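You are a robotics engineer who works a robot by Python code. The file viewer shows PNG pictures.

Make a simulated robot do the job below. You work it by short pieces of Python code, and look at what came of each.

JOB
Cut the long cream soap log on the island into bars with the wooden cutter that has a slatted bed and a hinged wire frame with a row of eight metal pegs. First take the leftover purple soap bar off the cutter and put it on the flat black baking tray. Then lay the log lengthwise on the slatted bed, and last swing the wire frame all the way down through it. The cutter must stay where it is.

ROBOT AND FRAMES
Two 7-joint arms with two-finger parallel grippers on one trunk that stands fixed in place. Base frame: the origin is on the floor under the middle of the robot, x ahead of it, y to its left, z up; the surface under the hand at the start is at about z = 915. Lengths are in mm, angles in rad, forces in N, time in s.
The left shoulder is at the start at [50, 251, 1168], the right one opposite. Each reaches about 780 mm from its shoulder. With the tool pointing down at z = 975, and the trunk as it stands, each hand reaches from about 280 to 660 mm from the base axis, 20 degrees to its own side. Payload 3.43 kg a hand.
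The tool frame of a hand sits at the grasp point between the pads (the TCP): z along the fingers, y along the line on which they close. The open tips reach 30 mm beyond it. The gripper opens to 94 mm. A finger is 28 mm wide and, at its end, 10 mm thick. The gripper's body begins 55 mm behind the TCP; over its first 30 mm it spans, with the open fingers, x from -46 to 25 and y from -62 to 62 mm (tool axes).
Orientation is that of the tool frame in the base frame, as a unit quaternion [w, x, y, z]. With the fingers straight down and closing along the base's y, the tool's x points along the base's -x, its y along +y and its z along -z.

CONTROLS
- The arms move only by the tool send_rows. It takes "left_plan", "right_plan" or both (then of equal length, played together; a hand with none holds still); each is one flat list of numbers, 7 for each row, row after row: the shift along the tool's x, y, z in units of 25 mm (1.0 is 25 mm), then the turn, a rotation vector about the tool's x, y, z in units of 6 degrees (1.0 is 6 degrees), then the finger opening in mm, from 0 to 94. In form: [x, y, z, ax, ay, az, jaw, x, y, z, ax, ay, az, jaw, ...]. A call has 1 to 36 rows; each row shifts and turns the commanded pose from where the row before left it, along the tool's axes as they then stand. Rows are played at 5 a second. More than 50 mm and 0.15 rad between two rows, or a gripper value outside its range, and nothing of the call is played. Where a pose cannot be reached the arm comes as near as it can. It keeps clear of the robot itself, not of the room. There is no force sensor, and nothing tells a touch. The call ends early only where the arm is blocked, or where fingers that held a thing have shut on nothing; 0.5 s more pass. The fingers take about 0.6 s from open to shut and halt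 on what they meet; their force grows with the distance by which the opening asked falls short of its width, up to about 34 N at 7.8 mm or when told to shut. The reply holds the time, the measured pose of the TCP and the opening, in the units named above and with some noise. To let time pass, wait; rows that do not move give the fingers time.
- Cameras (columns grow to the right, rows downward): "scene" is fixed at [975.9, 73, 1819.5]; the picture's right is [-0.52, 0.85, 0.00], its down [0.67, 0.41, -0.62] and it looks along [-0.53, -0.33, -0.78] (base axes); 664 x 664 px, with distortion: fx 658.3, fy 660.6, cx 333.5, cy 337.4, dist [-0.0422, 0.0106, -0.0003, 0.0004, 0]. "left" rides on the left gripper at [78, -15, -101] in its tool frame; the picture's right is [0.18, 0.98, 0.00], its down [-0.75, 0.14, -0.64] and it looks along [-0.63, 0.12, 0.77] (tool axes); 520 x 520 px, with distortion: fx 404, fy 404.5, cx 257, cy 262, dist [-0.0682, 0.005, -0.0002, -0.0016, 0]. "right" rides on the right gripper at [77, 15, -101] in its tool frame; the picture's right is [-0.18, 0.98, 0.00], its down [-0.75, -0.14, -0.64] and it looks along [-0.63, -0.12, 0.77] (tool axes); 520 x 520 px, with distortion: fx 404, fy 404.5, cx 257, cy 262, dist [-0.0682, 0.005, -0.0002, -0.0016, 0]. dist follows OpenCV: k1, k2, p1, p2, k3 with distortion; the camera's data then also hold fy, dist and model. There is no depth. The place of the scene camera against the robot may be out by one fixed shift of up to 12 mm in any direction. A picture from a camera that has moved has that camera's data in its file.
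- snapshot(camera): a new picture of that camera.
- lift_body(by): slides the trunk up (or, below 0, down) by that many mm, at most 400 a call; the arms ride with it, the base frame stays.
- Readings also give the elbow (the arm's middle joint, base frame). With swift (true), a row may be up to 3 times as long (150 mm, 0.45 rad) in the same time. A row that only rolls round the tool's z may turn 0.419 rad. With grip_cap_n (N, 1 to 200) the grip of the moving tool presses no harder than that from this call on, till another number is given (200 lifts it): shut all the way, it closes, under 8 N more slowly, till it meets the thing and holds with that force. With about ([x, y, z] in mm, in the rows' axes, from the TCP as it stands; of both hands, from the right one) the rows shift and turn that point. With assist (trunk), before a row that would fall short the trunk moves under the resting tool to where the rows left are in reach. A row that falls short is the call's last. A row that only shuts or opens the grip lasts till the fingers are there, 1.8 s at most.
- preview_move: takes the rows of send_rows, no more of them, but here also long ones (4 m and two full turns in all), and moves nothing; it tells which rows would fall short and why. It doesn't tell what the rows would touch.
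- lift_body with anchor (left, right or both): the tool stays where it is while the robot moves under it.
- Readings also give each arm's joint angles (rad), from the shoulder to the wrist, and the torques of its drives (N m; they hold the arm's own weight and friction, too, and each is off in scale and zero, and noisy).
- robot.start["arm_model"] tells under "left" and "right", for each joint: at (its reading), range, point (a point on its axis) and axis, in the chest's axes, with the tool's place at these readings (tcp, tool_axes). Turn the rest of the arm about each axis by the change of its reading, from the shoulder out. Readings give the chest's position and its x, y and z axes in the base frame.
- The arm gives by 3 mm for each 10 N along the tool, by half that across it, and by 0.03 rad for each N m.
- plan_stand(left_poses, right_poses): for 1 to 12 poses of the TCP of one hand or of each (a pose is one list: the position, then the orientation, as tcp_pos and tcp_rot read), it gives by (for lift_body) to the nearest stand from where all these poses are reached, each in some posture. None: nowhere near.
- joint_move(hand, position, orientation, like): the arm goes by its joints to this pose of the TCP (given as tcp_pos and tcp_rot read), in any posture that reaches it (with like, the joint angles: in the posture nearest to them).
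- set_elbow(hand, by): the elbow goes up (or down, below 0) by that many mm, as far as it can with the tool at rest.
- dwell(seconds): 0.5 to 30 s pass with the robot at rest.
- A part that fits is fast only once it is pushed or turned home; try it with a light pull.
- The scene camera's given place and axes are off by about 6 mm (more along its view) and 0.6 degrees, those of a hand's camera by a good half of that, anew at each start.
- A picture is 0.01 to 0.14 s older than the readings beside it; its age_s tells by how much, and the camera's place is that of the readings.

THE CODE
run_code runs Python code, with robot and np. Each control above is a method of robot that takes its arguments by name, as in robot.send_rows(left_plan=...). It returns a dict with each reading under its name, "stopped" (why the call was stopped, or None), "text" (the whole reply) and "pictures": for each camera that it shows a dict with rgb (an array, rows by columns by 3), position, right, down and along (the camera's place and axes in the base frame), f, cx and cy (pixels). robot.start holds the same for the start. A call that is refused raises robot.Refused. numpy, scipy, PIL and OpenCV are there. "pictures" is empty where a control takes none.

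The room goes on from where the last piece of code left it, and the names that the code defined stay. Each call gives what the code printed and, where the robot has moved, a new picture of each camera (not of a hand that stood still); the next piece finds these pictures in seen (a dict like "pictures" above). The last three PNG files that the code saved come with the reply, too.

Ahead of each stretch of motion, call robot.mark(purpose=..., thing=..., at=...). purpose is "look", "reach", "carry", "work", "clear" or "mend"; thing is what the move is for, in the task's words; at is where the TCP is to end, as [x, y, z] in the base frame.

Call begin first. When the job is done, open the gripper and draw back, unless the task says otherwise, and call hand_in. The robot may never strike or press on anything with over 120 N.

Request:
begin()

```text
The code runs in /workdir/runs/start0.
clock: 0.0
left_tcp_pos: [341.7, -8.1, 1285.7]
left_tcp_rot: [0.0, 0.001, 1.0, 0.0]
left_opening: 94.2
left_joint angles: [2.246, 0.059, -1.372, 1.265, -0.953, 1.948, -1.742]
left_joint torques: [10.47, 3.17, 3.99, -2.87, 0.02, 0.03, 0.06]
left_elbow: [280.4, 250.1, 1357.3]
right_tcp_pos: [241.9, -322.7, 1285.6]
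right_tcp_rot: [0.0, -0.001, 1.0, 0.001]
right_opening: 94.2
right_joint angles: [0.199, 2.234, 0.579, 1.918, -0.609, 1.925, -2.47]
right_joint torques: [2.84, 5.98, 3.29, -4.12, 0.12, -0.09, -0.03]
right_elbow: [28.0, -479.9, 1359.1]
trunk travel left (down, up): [-384.0, 48.0]
chest position: [0.5, -0.2, 1168.6]
chest axes: [[1.0, -0.0002, 0.0], [0.0002, 1.0, 0.0], [0.0, 0.0, 1.0]]
at 0 s; pictures: scene, right, left
```

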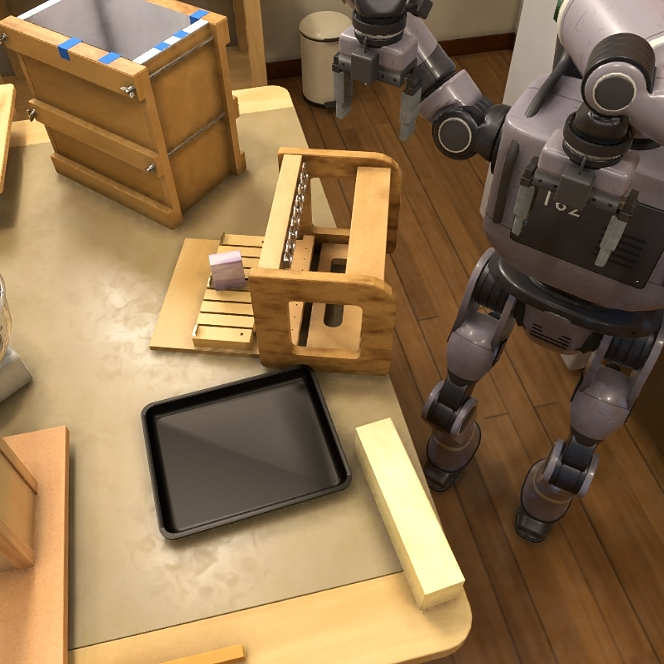

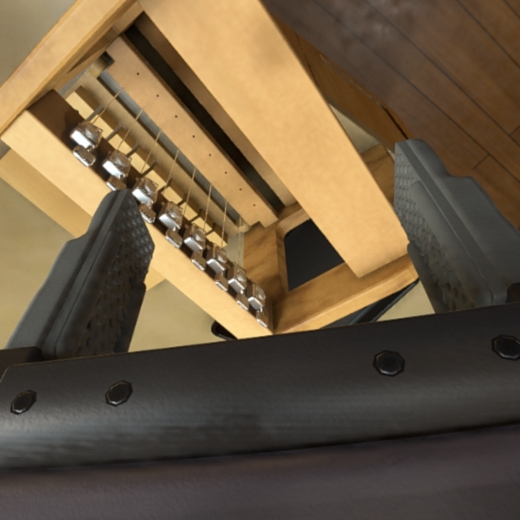

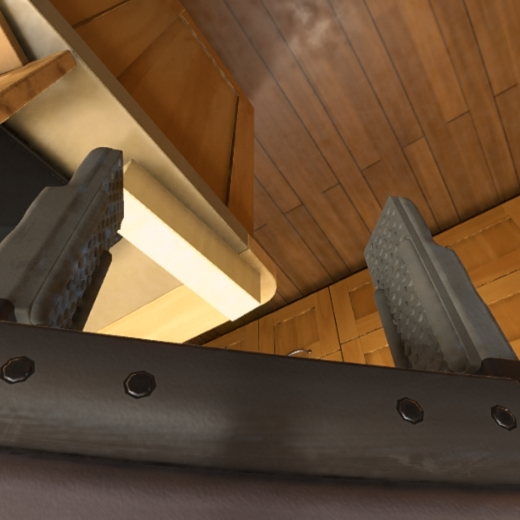

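```python
import numpy as np, cv2
from PIL import Image
st=robot.start
print(st.keys())
for k,p in st['pictures'].items():
    print(k,{a:(b if a!='rgb' else b.shape) for a,b in p.items()})
print(st['arm_model'])
def crop(p,box,scale,name):
    im=Image.fromarray(np.asarray(p['rgb']).astype(np.uint8)).crop(box)
    im=im.resize((int(im.width*scale),int(im.height*scale)),Image.LANCZOS); im.save(name)
S0=st['pictures']['scene']
crop(S0,(130,130,420,400),4,'a.png')
crop(st['pictures']['right'],(0,0,520,360),2.2,'b.png')
crop(S0,(120,340,490,664),3,'c.png')
```

```text
dict_keys(['stopped', 'text', 'clock', 'left_tcp_pos', 'left_tcp_rot', 'left_opening', 'left_joint angles', 'left_joint torques', 'left_elbow', 'right_tcp_pos', 'right_tcp_rot', 'right_opening', 'right_joint angles', 'right_joint torques', 'right_elbow', 'trunk travel left (down, up)', 'chest position', 'chest axes', 'pictures', 'arm_model'])
scene {'position': array([ 975.9,   73. , 1819.5]), 'right': array([-0.5239,  0.8518,  0.    ]), 'down': array([ 0.6657,  0.4095, -0.6238]), 'along': array([-0.5314, -0.3268, -0.7816]), 'f': 658.3, 'cx': 333.5, 'cy': 337.4, 'fy': 660.6, 'dist': array([-0.0422,  0.0106, -0.0003,  0.0004,  0.    ]), 'model': 'radial', 'age_s': 0.042, 'rgb': (664, 664, 3)}
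right {'position': array([ 165.5, -307.7, 1385.3]), 'right': array([ 0.1815,  0.9834, -0.0013]), 'down': array([ 0.7538, -0.1383,  0.6424]), 'along': array([ 0.6315, -0.1176, -0.7664]), 'f': 404.0, 'cx': 257.0, 'cy': 262.0, 'fy': 404.5, 'dist': array([-0.0682,  0.005 , -0.0002, -0.0016,  0.    ]), 'model': 'radial', 'age_s': 0.046, 'rgb': (520, 520, 3)}
left {'position': array([ 264.1,  -22.9, 1386.4]), 'right': array([-0.1845,  0.9829, -0.001 ]), 'down': array([0.7549, 0.1422, 0.6403]), 'along': array([ 0.6294,  0.1174, -0.7681]), 'f': 404.0, 'cx': 257.0, 'cy': 262.0, 'fy': 404.5, 'dist': array([-0.0682,  0.005 , -0.0002, -0.0016,  0.    ]), 'model': 'radial', 'age_s': 0.047, 'rgb': (520, 520, 3)}
{'left': {'at': [2.24641, 0.05864, -1.372, 1.26519, -0.9526, 1.94866, -1.74236], 'range': [[-1.15192, 2.96706], [-0.40143, 2.56563], [-2.56563, 2.56563], [0.03491, 2.51327], [-2.86234, 2.86234], [-2.00713, 2.00713], [-3.00197, 3.00197]], 'point': [[50.0, 186.7, 0.0], [50.0, 251.1, 0.0], [119.5, 256.4, 55.7], [280.2, 249.0, 189.6], [310.3, 171.6, 234.4], [341.5, -7.7, 306.7], [341.4, -7.7, 251.7]], 'axis': [[0.0, -1.0, 0.0], [-0.6254, 0.0, 0.7803], [-0.779, -0.0586, -0.6243], [0.6221, -0.1972, -0.7577], [-0.1593, 0.9156, -0.3691], [0.9852, 0.1712, -0.0005], [0.0005, 0.0003, 1.0]], 'slides': [False, False, False, False, False, False, False], 'tcp': [341.4, -7.8, 116.7], 'tool_axes': [[-1.0, -0.0005, 0.0005], [-0.0005, 1.0, -0.0003], [-0.0005, -0.0003, -1.0]]}, 'right': {'at': [0.19809, 2.23437, 0.57962, 1.91899, -0.60982, 1.9244, -2.46877], 'range': [[-1.15192, 2.96706], [-0.40143, 2.56563], [-2.56563, 2.56563], [0.03491, 2.51327], [-2.86234, 2.86234], [-2.00713, 2.00713], [-3.00197, 3.00197]], 'point': [[50.0, -186.7, 0.0], [50.0, -251.1, 0.0], [39.2, -321.5, 53.9], [28.6, -478.8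, 191.5], [98.9, -437.3, 238.8], [242.3, -322.6, 306.6], [242.3, -322.5, 251.6]], 'axis': [[0.0, -1.0, 0.0], [-0.9804, 0.0, -0.1968], [-0.1213, -0.7877, 0.6039], [-0.6668, 0.5154, 0.5383], [0.7326, 0.586, 0.3464], [-0.625, 0.7806, 0.0013], [-0.0007, 0.0011, -1.0]], 'slides': [False, False, False, False, False, False, False], 'tcp': [242.2, -322.4, 116.6], 'tool_axes': [[-1.0, -0.0024, 0.0006], [-0.0024, 1.0, 0.0011], [-0.0007, 0.0011, -1.0]]}}
at 0 s; pictures: a.png, b.png, c.png
```

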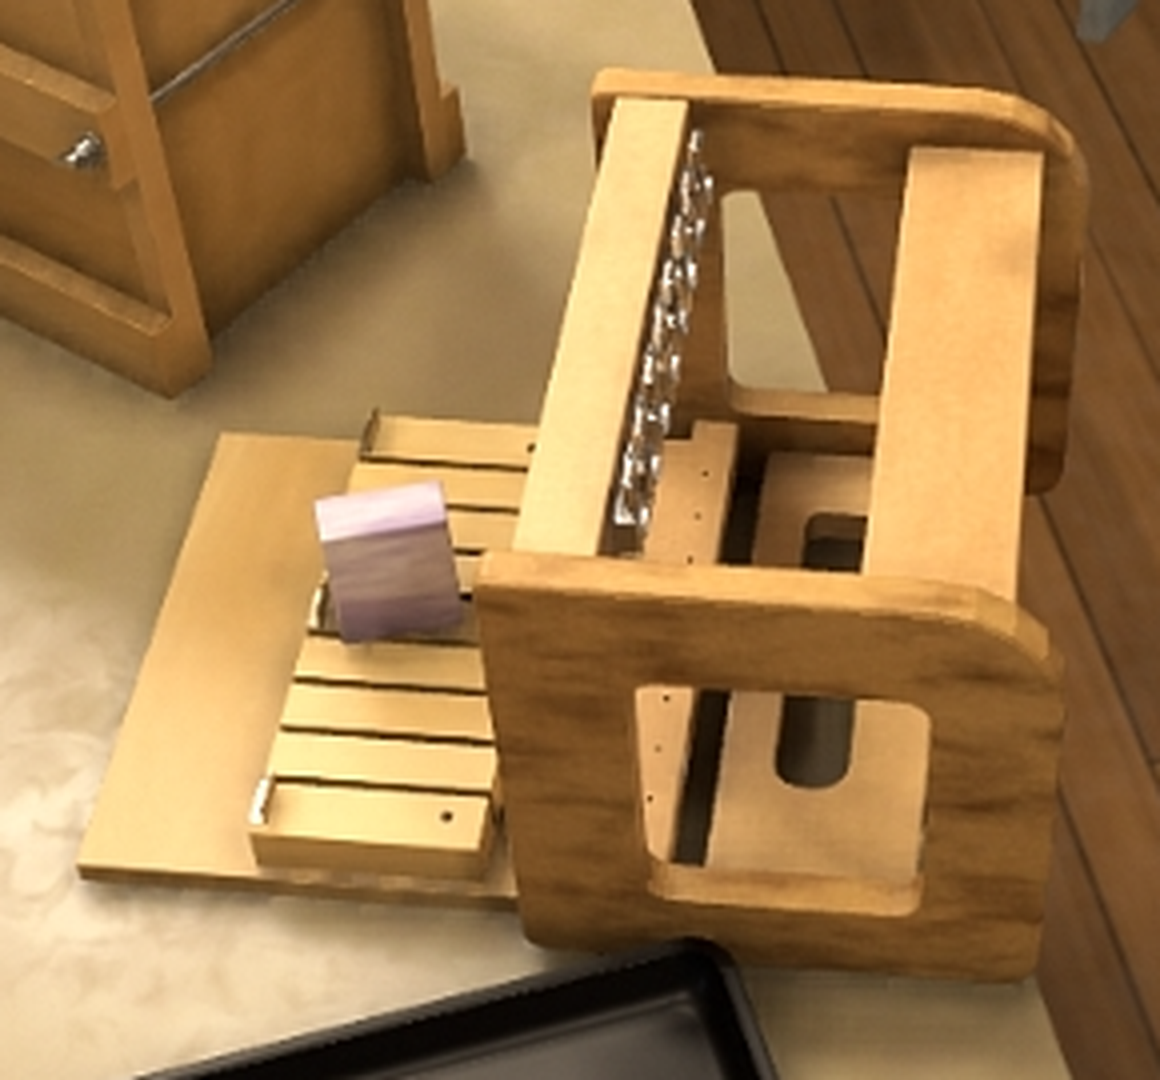

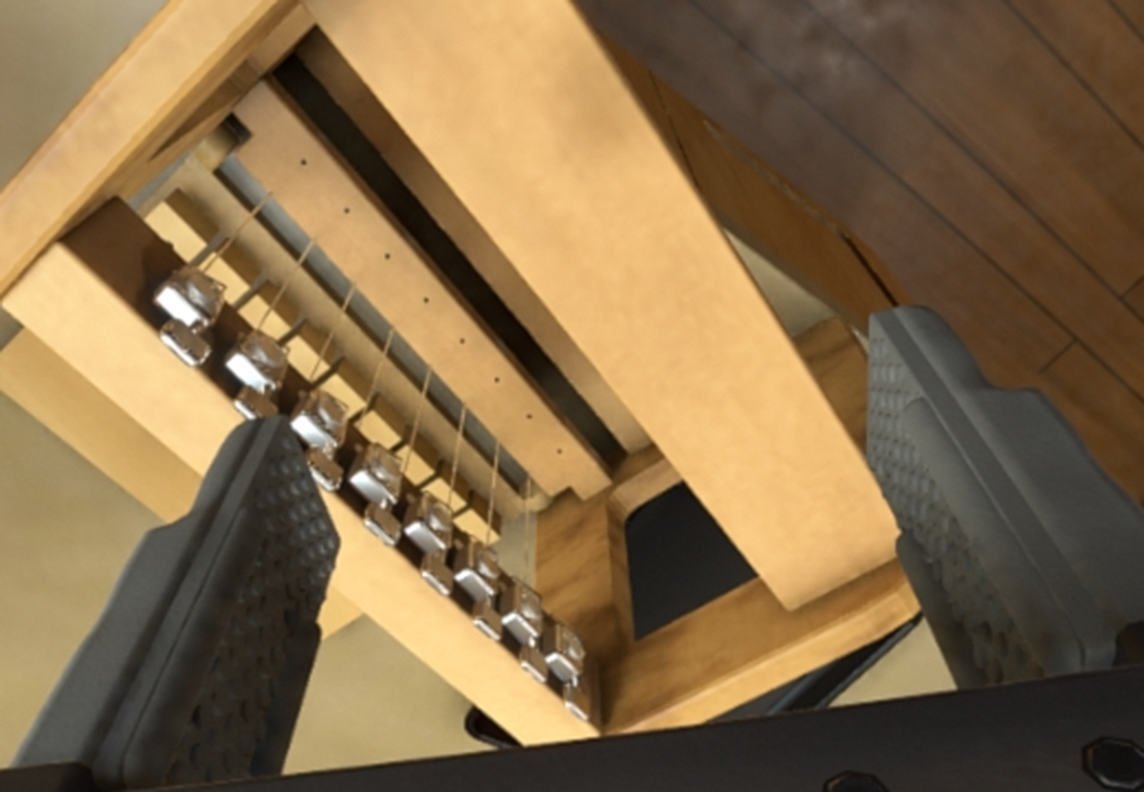

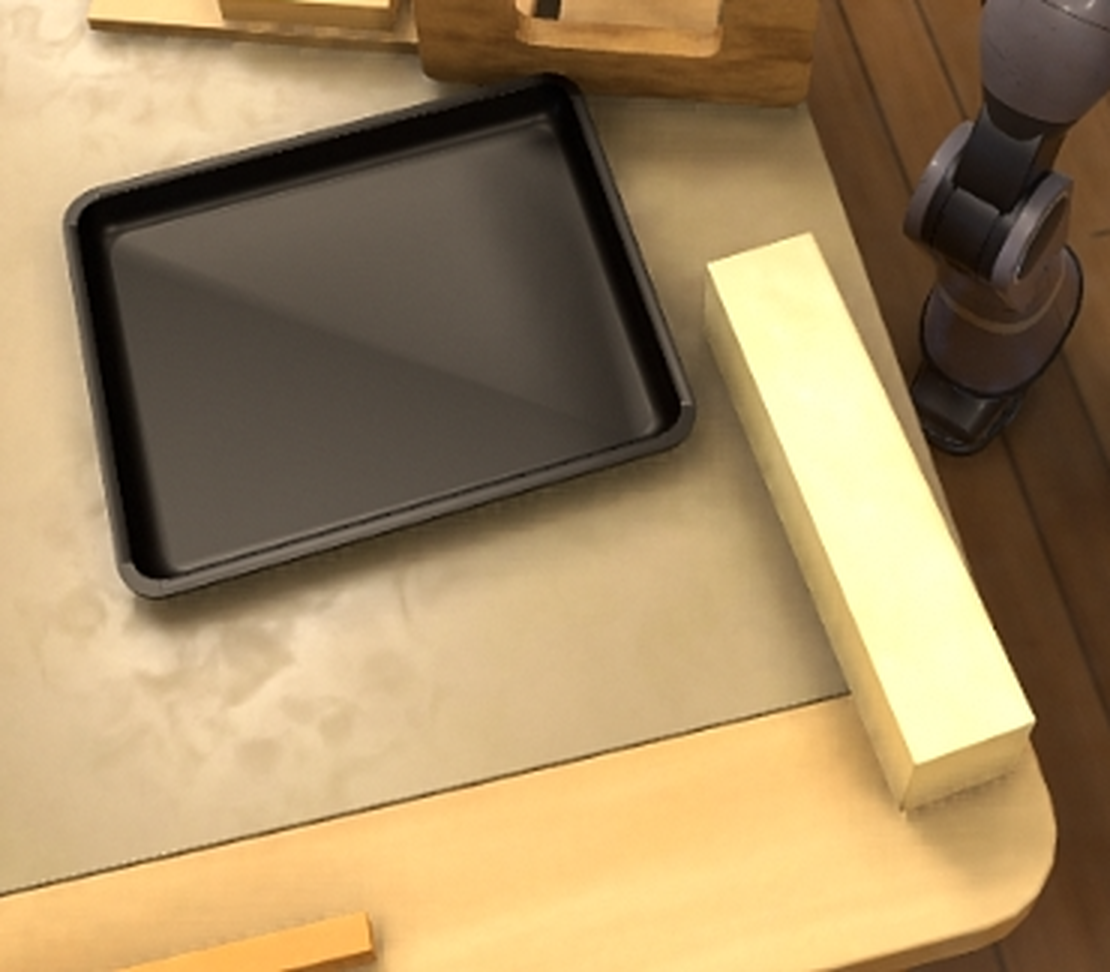

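```python
from scipy.spatial.transform import Rotation as Rot
np.set_printoptions(precision=1,suppress=True,linewidth=150)
def K(p): return np.array([[p['f'],0,p['cx']],[0,p.get('fy',p['f']),p['cy']],[0,0,1.]])
def RC(p): return np.array([p['right'],p['down'],p['along']],float)
def ray(p,uv):
    n=cv2.undistortPoints(np.array([[uv]],float),K(p),np.array(p['dist'],float))[0,0]
    d=RC(p).T@np.array([n[0],n[1],1]); return np.array(p['position'],float),d/np.linalg.norm(d)
def onz(p,uv,z):
    o,d=ray(p,uv); return o+d*(z-o[2])/d[2]
def proj(p,X):
    X=np.atleast_2d(np.array(X,float)); c=(X-np.array(p['position']))@RC(p).T
    return cv2.projectPoints(c,np.zeros(3),np.zeros(3),K(p),np.array(p['dist'],float))[0][:,0]
def tri(*obs):
    A=np.zeros((3,3));b=np.zeros(3);rs=[ray(p,uv) for p,uv in obs]
    for o,d in rs:
        M=np.eye(3)-np.outer(d,d);A+=M;b+=M@o
    X=np.linalg.solve(A,b)
    return X,[round(float(np.linalg.norm(np.cross(X-o,d))),1) for o,d in rs]
R0=st['pictures']['right'];L0=st['pictures']['left']
A=lambda x,y:(130+(x+.5)/4-.5,130+(y+.5)/4-.5)
B=lambda x,y:((x+.5)/2.2-.5,(y+.5)/2.2-.5)
C=lambda x,y:(120+(x+.5)/3-.5,340+(y+.5)/3-.5)
for n,uv in dict(base_fl=A(80,880),base_fr=A(220,440),side_b1=A(530,945),side_b2=A(1030,980),log_b=C(903,810),log_b2=C(707,335),log_b3=C(1028,765)).items(): print(n,onz(S0,uv,915))
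print('pegbar near end outer',tri((S0,A(514,552)),(R0,B(530,745))))
print('pegbar near end inner',tri((S0,A(597,556)),(R0,B(600,735))))
print('pegbar far end outer',tri((S0,A(618,98)),(R0,B(2,303))))
print('pegbar far end inner',tri((S0,A(688,101)),(R0,B(58,242))))
print('hbar near inner',tri((S0,A(862,573)),(R0,B(790,610))))
print('holebar far',tri((S0,A(740,423)),(R0,B(265,78))))
print('hole1',tri((S0,A(705,473)),(R0,B(304,162))))
print('hole2',tri((S0,A(698,516)),(R0,B(347,210))))
print('hole8',tri((S0,A(650,798)),(R0,B(560,451))))
print('hole7',tri((S0,A(658,748)),(R0,B(530,416))))
crop(L0,(0,0,330,360),3,'a.png')
```

```text
base_fl [ 551.5 -563.3  915. ]
base_fr [ 304.6 -689.5  915. ]
side_b1 [ 477.1 -376.2  915. ]
side_b2 [ 381.7 -186.5  915. ]
log_b [693.7  35.6 915. ]
log_b2 [ 534.7 -158.7  915. ]
log_b3 [646.9  74.7 915. ]
pegbar near end outer (array([ 458.9, -375.9, 1137.1]), [2.5, 2.5])
pegbar near end inner (array([ 450.3, -344.4, 1143.8]), [2.1, 2.1])
pegbar far end outer (array([ 231.5, -481.6, 1151. ]), [0.4, 0.4])
pegbar far end inner (array([ 218.8, -455.3, 1152. ]), [0.1, 0.1])
hbar near inner (array([ 401.6, -263.1, 1135.6]), [2.3, 2.3])
holebar far (array([ 212.7, -441.4,  975.3]), [3.2, 3.2])
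hole1 (array([ 248.3, -437.7,  974.1]), [3.2, 3.2])
hole2 (array([ 272.3, -426.1,  972.6]), [3.3, 3.3])
hole8 (array([ 418.6, -355.1,  968. ]), [3.7, 3.7])
hole7 (array([ 394.2, -366.9,  968.4]), [3.4, 3.4])
at 0 s; pictures: a.png
```

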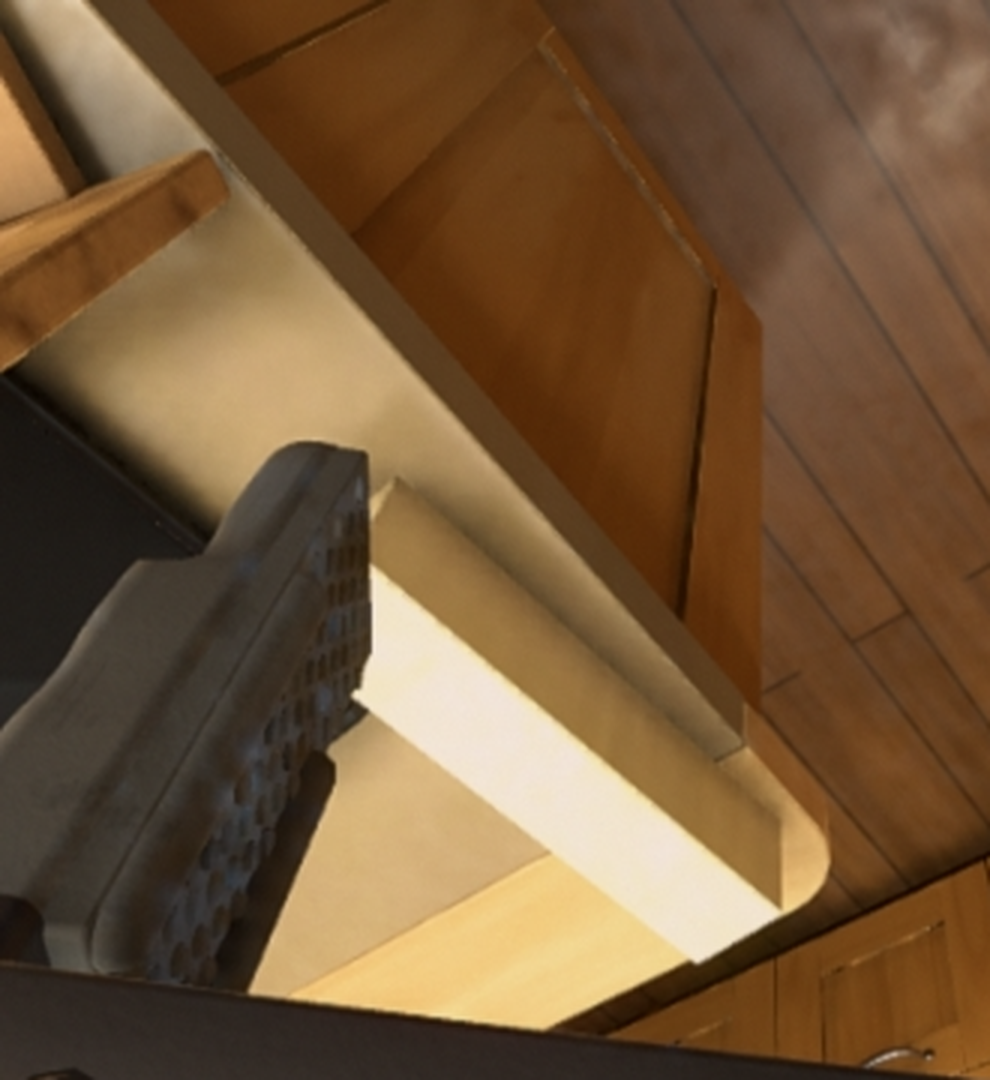

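```python
D=lambda x,y:((x+.5)/3-.5,(y+.5)/3-.5)
print('log top c1',tri((S0,C(917,764)),(L0,D(697,964))))
print('log top c2',tri((S0,C(1034,719)),(L0,D(781,912))))
print('log top c4',tri((S0,C(708,265)),(L0,D(352,695))))
print('log bot',onz(L0,D(397,478),915),onz(L0,D(780,820),915))
for z in (965,970,975,980):
    print(z,[onz(S0,C(*u),z)[:2] for u in [(917,764),(1034,719),(810,234),(708,265)]])
im=np.array(S0['rgb']).astype(np.uint8).copy()
s=4
im=cv2.resize(im,None,fx=s,fy=s,interpolation=cv2.INTER_CUBIC)
def dot(im,p,X,s,col=(255,0,0),r=3):
    for u in proj(p,X): cv2.circle(im,(int((u[0]+.5)*s),int((u[1]+.5)*s)),r,col,-1)
for h in('left','right'):
    P=np.array(st[h+'_tcp_pos'])
    dot(im,S0,[P+[x,y,-30] for x in(-14,14) for y in(-57,-47,47,57)],s)
Image.fromarray(im).crop((310*s,30*s,440*s,160*s)).resize((1040,1040)).save('a.png')
Image.fromarray(im).crop((500*s,150*s,650*s,290*s)).resize((1200,1120)).save('b.png')
crop(S0,(180,225,280,365),9,'c.png')
```

```text
log top c1 (array([699.8,  28.7, 994.4]), [6.7, 6.7])
log top c2 (array([658.2,  61.9, 993.8]), [6.9, 6.9])
log top c4 (array([ 553.9, -140.4, 1017. ]), [10.1, 10.1])
log bot [ 513.3 -137.2  915. ] [671.5  57.3 915. ]
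965 [array([689.3,  34.1]), array([646. ,  68.5]), array([ 482.4, -130.6]), array([ 525. , -165.3])]
970 [array([690.9,  34.3]), array([647.9,  68.6]), array([ 485.3, -129.4]), array([ 527.6, -163.9])]
975 [array([692.6,  34.5]), array([649.8,  68.6]), array([ 488.2, -128.2]), array([ 530.2, -162.5])]
980 [array([694.3,  34.7]), array([651.8,  68.6]), array([ 491.1, -127. ]), array([ 532.9, -161.1])]
at 0 s; pictures: a.png, b.png, c.png
```

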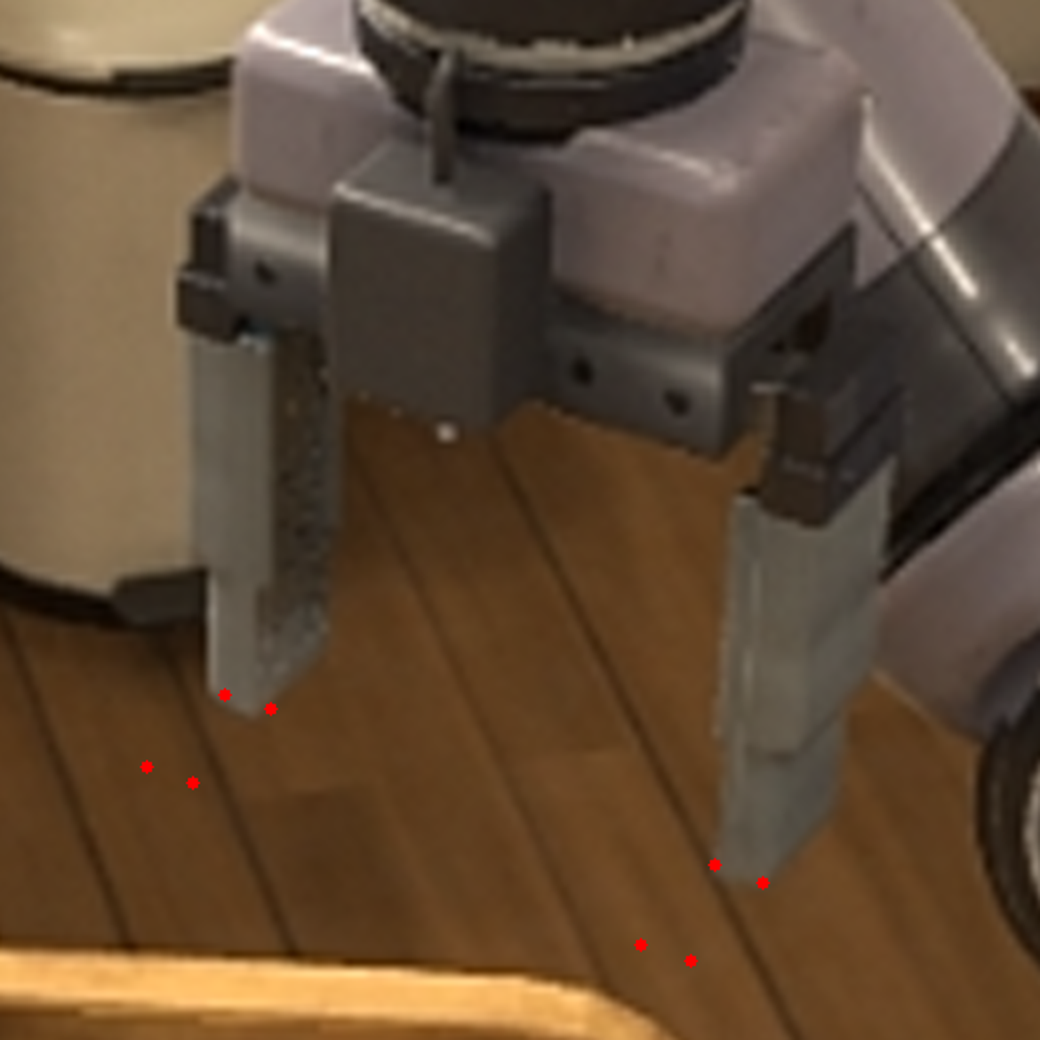

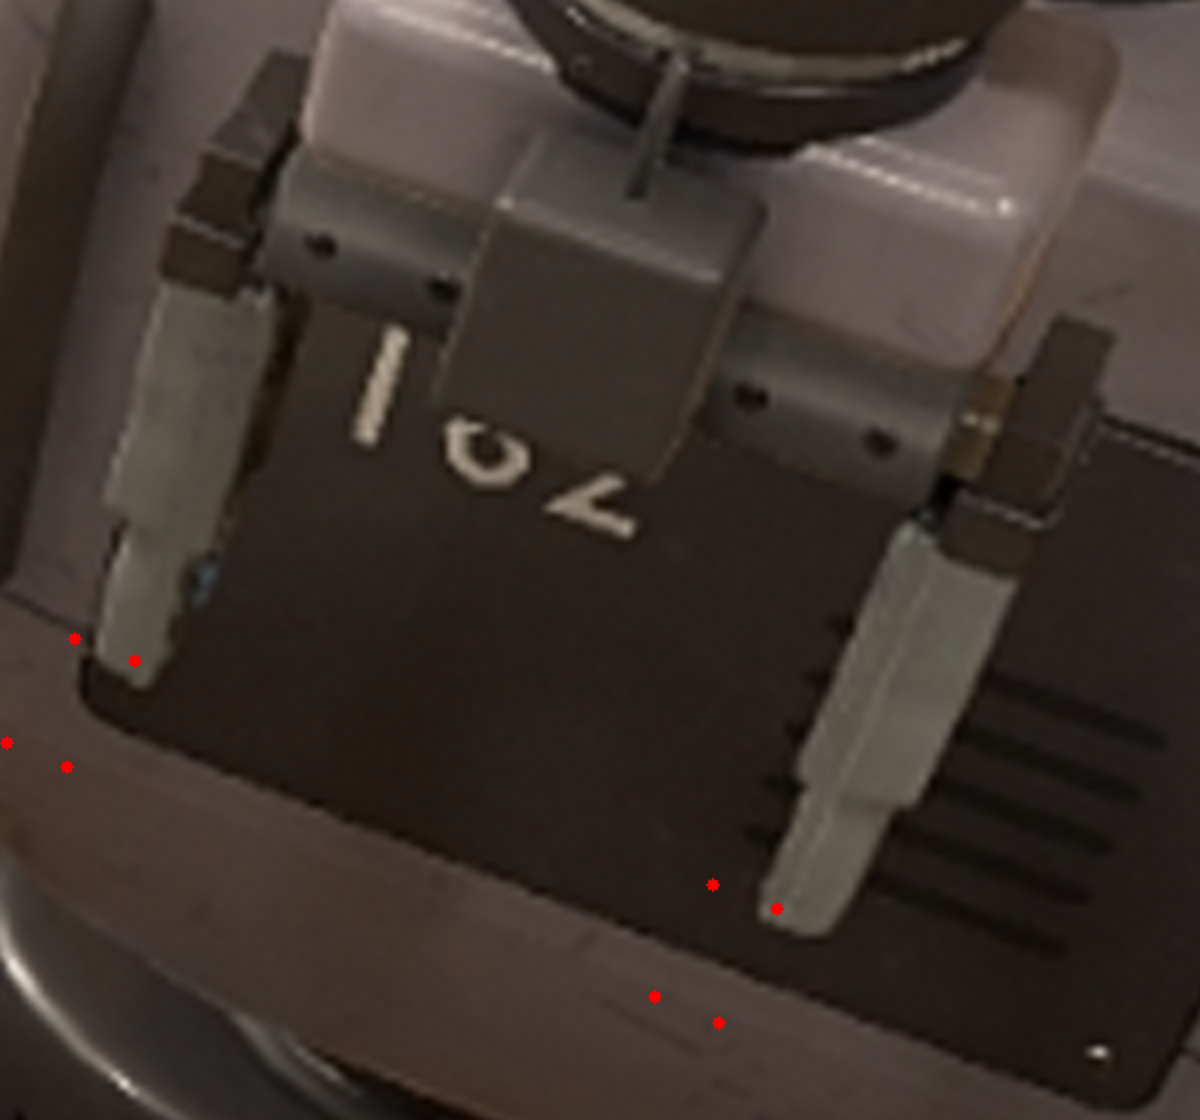

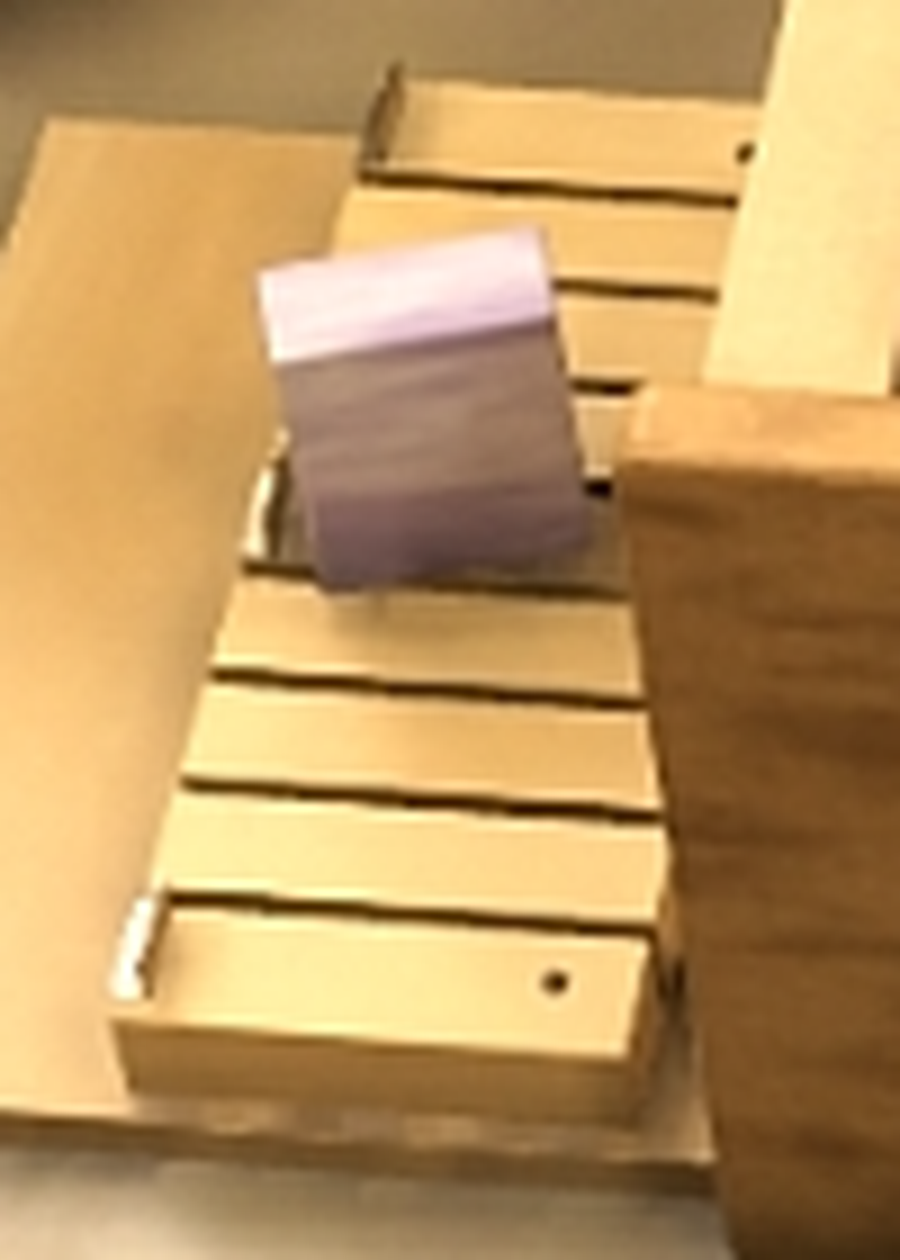

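```python
def snap(cam,n=5):
    ps=[robot.snapshot(camera=cam)['pictures'][cam] for i in range(n)]
    p=dict(ps[-1]); p['rgb']=np.mean([np.array(q['rgb'],float) for q in ps],0)
    for k in('position','right','down','along'): p[k]=np.mean([q[k] for q in ps],0)
    return p
S0=snap('scene',6);R0=snap('right',6);L0=snap('left',6)
def grid(p,box,s,name,step=10,pts=None,lines=None,gamma=1):
    a=np.clip(255*(np.array(p['rgb'],float)/255)**gamma,0,255).astype(np.uint8)
    im=np.array(Image.fromarray(a).crop(box).resize((int((box[2]-box[0])*s),int((box[3]-box[1])*s)),Image.LANCZOS)).copy()
    f=lambda u:(int(round((u[0]-box[0]+.5)*s-.5)),int(round((u[1]-box[1]+.5)*s-.5)))
    if pts is not None:
        for u in proj(p,pts): cv2.circle(im,f(u),3,(255,0,0),-1)
    if lines is not None:
        for a_,b_ in lines:
            X=np.linspace(a_,b_,16); c=(X-p['position'])@RC(p).T
            ok=(c[:,2]>10)&(np.abs(c[:,0])<1.0*c[:,2])&(np.abs(c[:,1])<1.0*c[:,2])
            U=proj(p,X)
            for i in range(15):
                if ok[i] and ok[i+1]: cv2.line(im,f(U[i]),f(U[i+1]),(0,90,255),1,cv2.LINE_AA)
    Image.fromarray(im).save(name)
    return lambda x,y:(box[0]+(x+.5)/s-.5,box[1]+(y+.5)/s-.5)
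E=grid(S0,(235,225,405,385),7,'a.png',gamma=.7)
F=grid(R0,(0,0,200,200),6,'b.png',gamma=.8)
G=grid(R0,(180,150,440,360),4.5,'c.png',gamma=.8)
```

```text
at 0 s; pictures: a.png, b.png, c.png
```

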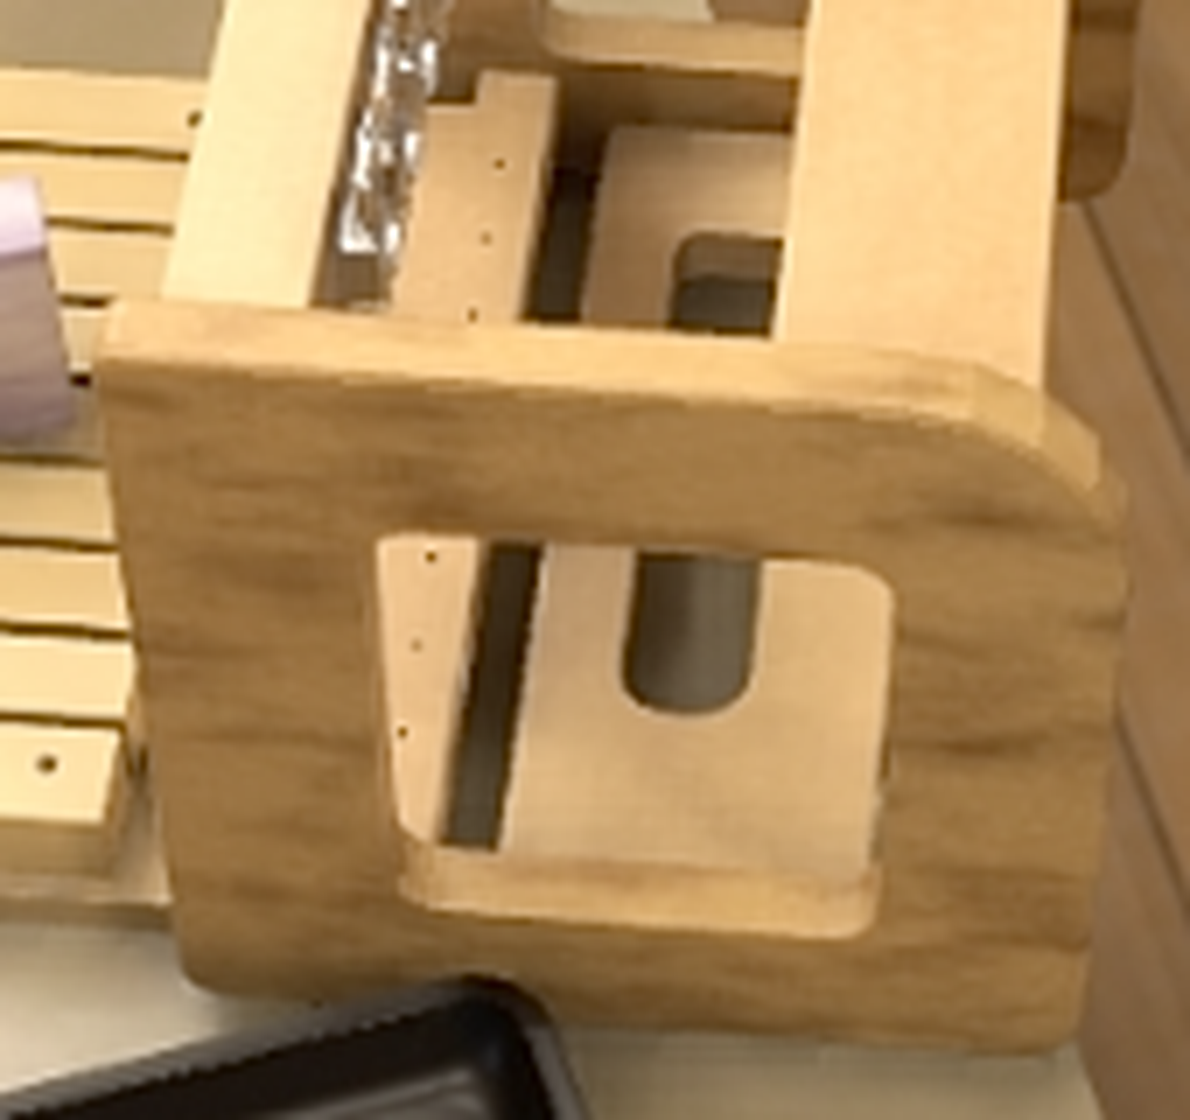

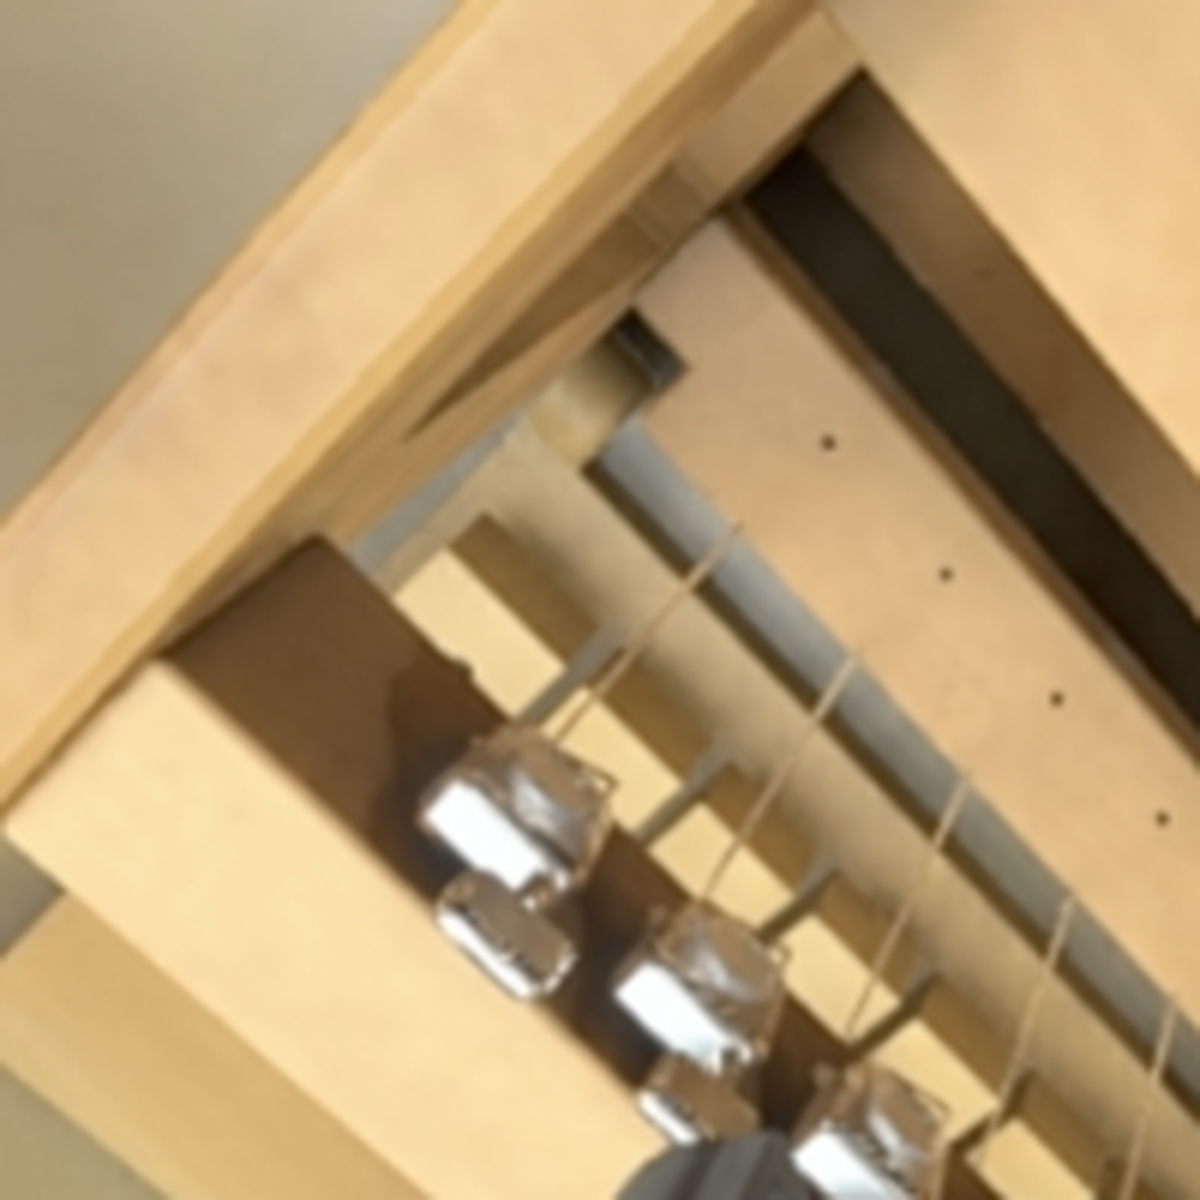

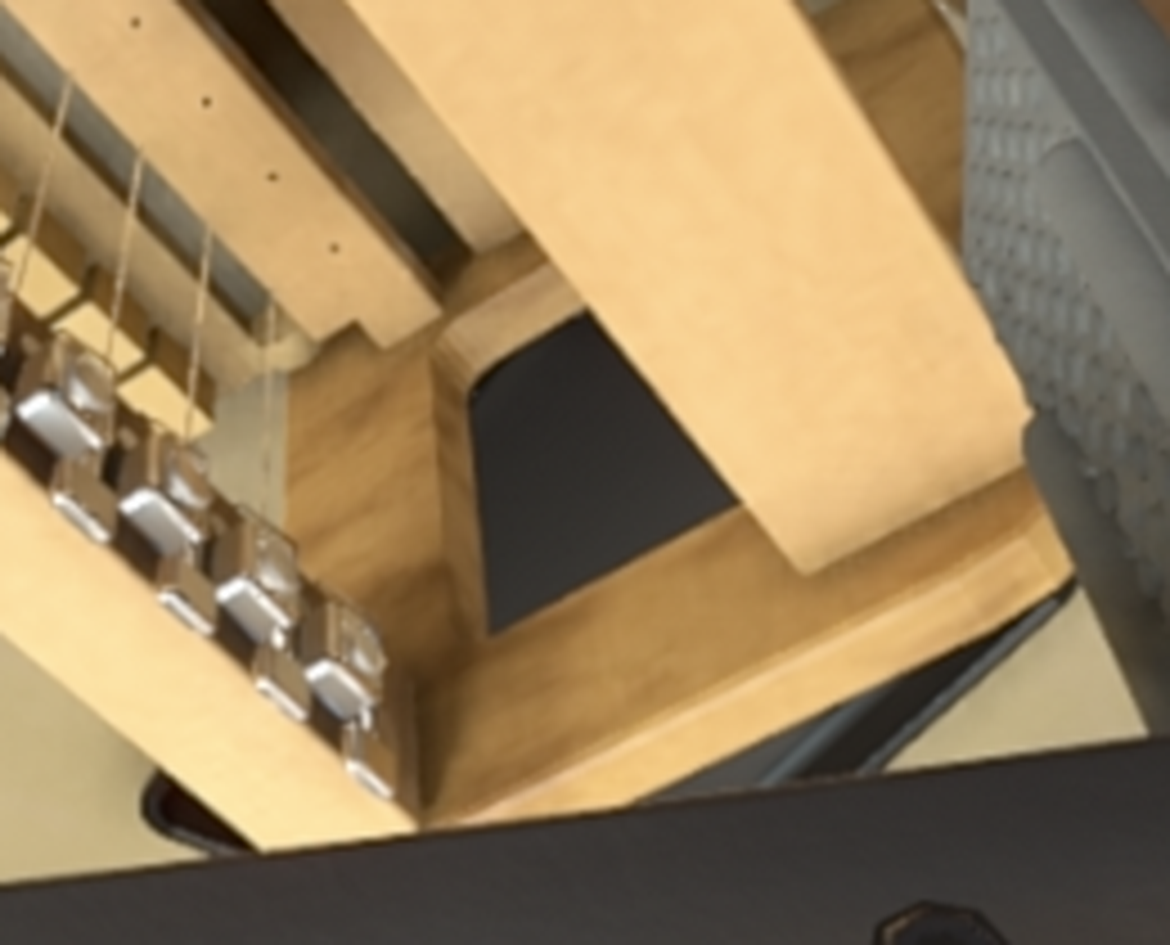

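```python
from scipy.optimize import least_squares
S0['cam']='scene';R0['cam']='right';L0['cam']='left'
Hh=lambda x,y:(310+(x+.5)/8-.5,30+(y+.5)/8-.5)
Ii=lambda x,y:(500+(x+.5)/8-.5,150+(y+.5)/8-.5)
PR=np.array(st['right_tcp_pos']);PL=np.array(st['left_tcp_pos'])
# (pic,uv,tcp,R,sx,sy,outer)
Id=np.eye(3)
fing=[(S0,Hh(208,695),PR,Id,1,-1,1),(S0,Hh(255,718),PR,Id,1,-1,0),(S0,Hh(327,645),PR,Id,-1,-1,0),(S0,Hh(718,872),PR,Id,1,1,0),(S0,Hh(765,886),PR,Id,1,1,1),(S0,Hh(838,805),PR,Id,-1,1,1),
(S0,Ii(95,668),PL,Id,1,-1,1),(S0,Ii(150,690),PL,Id,1,-1,0),(S0,Ii(760,920),PL,Id,1,1,0),(S0,Ii(828,938),PL,Id,1,1,1)]
M={'h1':[(S0,E(499,163)),(R0,F(828,442))],'h2':[(S0,E(486,238)),(R0,F(946,574))],'h3':[(S0,E(473,315)),(R0,F(1057,698))],
'h6':[(S0,E(431,556)),(R0,G(206,102))],'h7':[(S0,E(417,645)),(R0,G(272,176))],'h8':[(S0,E(402,733)),(R0,G(335,247))],
'hbfar':[(S0,E(557,77)),(R0,F(718,212))],'notch':[(S0,E(476,104)),(R0,F(690,370))],
'pfo':[(S0,A(618,98)),(R0,F(3,825))],'pfi':[(S0,A(688,101)),(R0,F(158,657))],
'bedc':[(S0,E(107,824)),(R0,G(214,424))],
'l1':[(S0,C(917,764)),(L0,D(697,964))],'l2':[(S0,C(1034,719)),(L0,D(781,912))],'l2b':[(S0,C(1023,768)),(L0,D(780,822))]}
Zk={'l2b':(915,2)}
cams=['scene','right','left']
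def cor(p,d=None):
    d=CAL[p['cam']] if d is None else d
    q=dict(p);R=RC(p);q['position']=np.array(p['position'])+R.T@d[:3]
    R2=Rot.from_rotvec(np.radians(d[3:])).as_matrix().T@R
    q['right'],q['down'],q['along']=R2;return q
CAL={c:np.zeros(6) for c in cams}
same=[('h1','h8'),('l1','l2'),('pfo','pfi')]
def BA():
    global CAL,PT
    names=list(M);X0=np.array([tri(*[(cor(p),u) for p,u in M[n]])[0] for n in names])
    def res(x):
        d={c:x[6*i:6*i+6] for i,c in enumerate(cams)};g=x[18];X=dict(zip(names,x[19:].reshape(-1,3)));r=[];cc={}
        def cp(p):
            if id(p) not in cc: cc[id(p)]=cor(p,d[p['cam']])
            return cc[id(p)]
        r+=list(d['scene']/[7,7,9,.5,.5,.5]);r+=list(d['right']/[2,2,3,.25,.25,.25]);r+=list(d['left']/[2,2,3,.25,.25,.25]);r.append(g/1.5)
        for p,u,P,R,sx,sy,o in fing: r+=list((proj(cp(p),P+R@[13*sx,sy*(47+g+10*o),-30])[0]-u)/1.2)
        for n in names:
            for p,u in M[n]: r+=list((proj(cp(p),X[n])[0]-u)/.6)
        for n,(z,s) in Zk.items(): r.append((X[n][2]-z)/s)
        for a,b in same: r.append((X[a][2]-X[b][2])/.7)
        return np.array(r)
    s=least_squares(res,np.r_[np.concatenate([CAL[c] for c in cams]),0,X0.ravel()],loss='soft_l1')
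    CAL={c:s.x[6*i:6*i+6] for i,c in enumerate(cams)};PT=dict(zip(names,s.x[19:].reshape(-1,3)))
    print({c:np.round(v,2).tolist() for c,v in CAL.items()},s.x[18],s.cost)
    for n in names: print(n,PT[n],[round(float(np.linalg.norm(proj(cor(p),PT[n])[0]-u)),1) for p,u in M[n]])
BA()
```

```text
{'scene': [-4.07, 2.52, 5.39, -0.43, -0.59, 0.43], 'right': [-1.23, 0.65, 0.47, -0.05, -0.1, -0.0], 'left': [0.69, -1.02, 0.04, 0.22, 0.19, 0.06]} 0.6071679127814066 8.01303893445907
h1 [ 253.9 -449.6  954.6] [0.1, 0.0]
h2 [ 279.  -437.3  954.2] [0.0, 0.0]
h3 [ 304.  -424.9  954.1] [0.1, 0.0]
h6 [ 379.  -387.6  955.4] [0.2, 0.1]
h7 [ 404.  -375.3  954.6] [0.1, 0.1]
h8 [ 428.9 -362.9  954.7] [0.2, 0.1]
hbfar [ 216.6 -455.3  952.5] [0.0, 0.0]
notch [ 238.2 -468.2  954.3] [0.4, 0.2]
pfo [ 236.2 -495.3 1134.9] [0.0, 0.0]
pfi [ 223.  -468.3 1134.8] [0.2, 0.1]
bedc [ 485.6 -410.4  950.9] [0.2, 0.2]
l1 [709.6  25.2 980.9] [0.2, 0.3]
l2 [667.4  58.8 980.8] [0.3, 0.4]
l2b [666.4  61.7 916. ] [0.8, 1.6]
at 0 s; pictures: none, as the robot has not moved
```

```python
S=cor(S0);Rr=cor(R0);Ll=cor(L0)
def setframe():
    global U,V,O,Z
    d=PT['h8']-PT['h1'];a=np.arctan2(d[1],d[0]);U=np.array([np.cos(a),np.sin(a),0]);V=np.array([np.sin(a),-np.cos(a),0]);Z=np.array([0,0,1.])
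    O=(PT['h8']+PT['h1'])/2;O[2]=0;print('yaw',np.degrees(a),O)
setframe()
loc=lambda X:np.array([(X-O)@U,(X-O)@V,X[2]])
W=lambda u,v,z:O+u*U+v*V+z*Z
def onu(p,uv,u):
    o,d=ray(p,uv);return o+d*(u-(o-O)@U)/(d@U)
def onv(p,uv,v):
    o,d=ray(p,uv);return o+d*(v-(o-O)@V)/(d@V)
for n in PT: print(n,loc(PT[n]))
J=lambda x,y:(180+(x+.5)/9-.5,225+(y+.5)/9-.5)
print('bed',[loc(onz(S,J(*u),951)) for u in [(112,1018),(628,1058),(395,78),(152,995),(165,905),(378,165)]])
print('purple bottom',[loc(onz(S,J(*u),951)) for u in [(325,593),(593,545)]])
for z in(1010,1016,1022,1028):print('purple top',[loc(onz(S,J(*u),z)) for u in [(273,363),(555,317),(541,226),(257,272)]])
print('base',loc(onz(S,A(80,880),915)),loc(onz(S,A(78,864),925)),loc(onz(S,A(220,433),925)))
print('side bottom',[loc(onz(S,E(*u),915)) for u in [(215,997),(1050,1053)]])
for uo in (153,156):
  print('side outer',[loc(onu(S,E(*u),uo)) for u in [(215,997),(185,970),(92,385),(103,358),(880,408),(1030,455),(1125,570),(1085,1025),(1050,1053)]])
print('handle',loc(onu(Rr,G(805,575),134)),loc(onu(Rr,G(1020,465),134)),loc(onu(S,A(910,147),-134)),loc(onu(S,A(1043,153),-134)))
print('hinge block',[loc(onu(Rr,F(*u),-120)) for u in [(580,465),(630,410),(655,385)]])
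print('base edge',loc(onz(Rr,F(580,470),925)),loc(onz(Rr,F(740,525),954)),loc(onz(Rr,F(640,415),954)))
print('log',[onz(S,C(*u),981) for u in [(917,764),(1034,719),(810,234),(708,265)]])
print('tray',[onz(S,C(*u),940) for u in [(60,200),(572,65),(700,435),(130,607)]],onz(S,C(380,340),918))
```

```text
yaw 26.353407052231187 [ 341.4 -406.3    0. ]
h1 [-97.7   0.  954.6]
h2 [-69.7   0.1 954.2]
h3 [-41.8   0.1 954.1]
h6 [ 42.   -0.  955.4]
h7 [ 69.9   0.1 954.6]
h8 [ 97.7   0.  954.7]
hbfar [-133.6  -11.5  952.5]
notch [-120.     9.7  954.3]
pfo [-133.8   33.1 1134.9]
pfi [-133.6    3.  1134.8]
bedc [127.4  67.7 950.9]
l1 [ 521.5 -223.2  980.9]
l2 [ 498.6 -272.1  980.8]
l2b [ 498.9 -275.1  916. ]
bed [array([125.9, 165.9, 951. ]), array([127.3,  68.1, 951. ]), array([-128.4,  162.7,  951. ]), array([120. , 159.6, 951. ]), array([ 98.5, 161.9, 951. ]), array([-102. ,  161.1,  951. ])]
purple bottom [array([ 17.9, 147.7, 951. ]), array([  1.1,  97. , 951. ])]
purple top [array([  13. ,  149.6, 1010. ]), array([  -3.3,   98.1, 1010. ]), array([ -27.4,  105.3, 1010. ]), array([ -10.8,  157.8, 1010. ])]
purple top [array([  18.7,  147.4, 1016. ]), array([   2.6,   96.3, 1016. ]), array([ -21.4,  103.4, 1016. ]), array([  -4.9,  155.5, 1016. ])]
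purple top [array([  24.4,  145.2, 1022. ]), array([   8.4,   94.5, 1022. ]), array([ -15.3,  101.6, 1022. ]), array([   1. ,  153.3, 1022. ])]
purple top [array([  30.1,  143. , 1028. ]), array([  14.3,   92.7, 1028. ]), array([  -9.3,   99.7, 1028. ]), array([   6.9,  151. , 1028. ])]
base [130.4 246.4 915. ] [129.3 245.2 925. ] [-137.   245.9  925. ]
side bottom [array([150. ,  41.2, 915. ]), array([ 149.7, -159.2,  915. ])]
side outer [array([153. ,  40.3, 919.3]), array([153. ,  46.5, 929.5]), array([ 153. ,   45.4, 1131.1]), array([ 153. ,   42.2, 1139.3]), array([ 153. , -114.7, 1138. ]), array([ 153. , -145.1, 1126.9]), array([ 153. , -166.2, 1093.7]), array([ 153. , -166.7,  932. ]), array([ 153. , -159.1,  919.7])]
side outer [array([156. ,  39.4, 923.5]), array([156. ,  45.6, 933.7]), array([ 156. ,   44.5, 1134.4]), array([ 156. ,   41.3, 1142.5]), array([ 156. , -114.8, 1141.2]), array([ 156. , -145.1, 1130.2]), array([ 156. , -166.1, 1097.2]), array([ 156. , -166.6,  936.2]), array([ 156., -159.,  924.])]
handle [ 134.   -91.9 1118.1] [ 134.  -138.2 1117.6] [-134.   -90.6 1116.5] [-134.  -146.9 1116.7]
hinge block [array([-120. ,   -2.2, 1037.4]), array([-120. ,  -24.8, 1063.7]), array([-120. ,  -30.3, 1065.4])]
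base edge [-121.4   51.   925. ] [-97.6  22.6 954. ] [-120.5   22.3  954. ]
log [array([709.5,  25.1, 981. ]), array([667.7,  58.5, 981. ]), array([ 509.6, -134.5,  981. ]), array([ 550.4, -168.4,  981. ])]
tray [array([ 672.2, -490.1,  940. ]), array([ 459.9, -307.3,  940. ]), array([ 612., -136.,  940.]), array([ 820.9, -314.7,  940. ])] [ 642.5 -306.8  918. ]
at 0 s; pictures: none, as the robot has not moved
```

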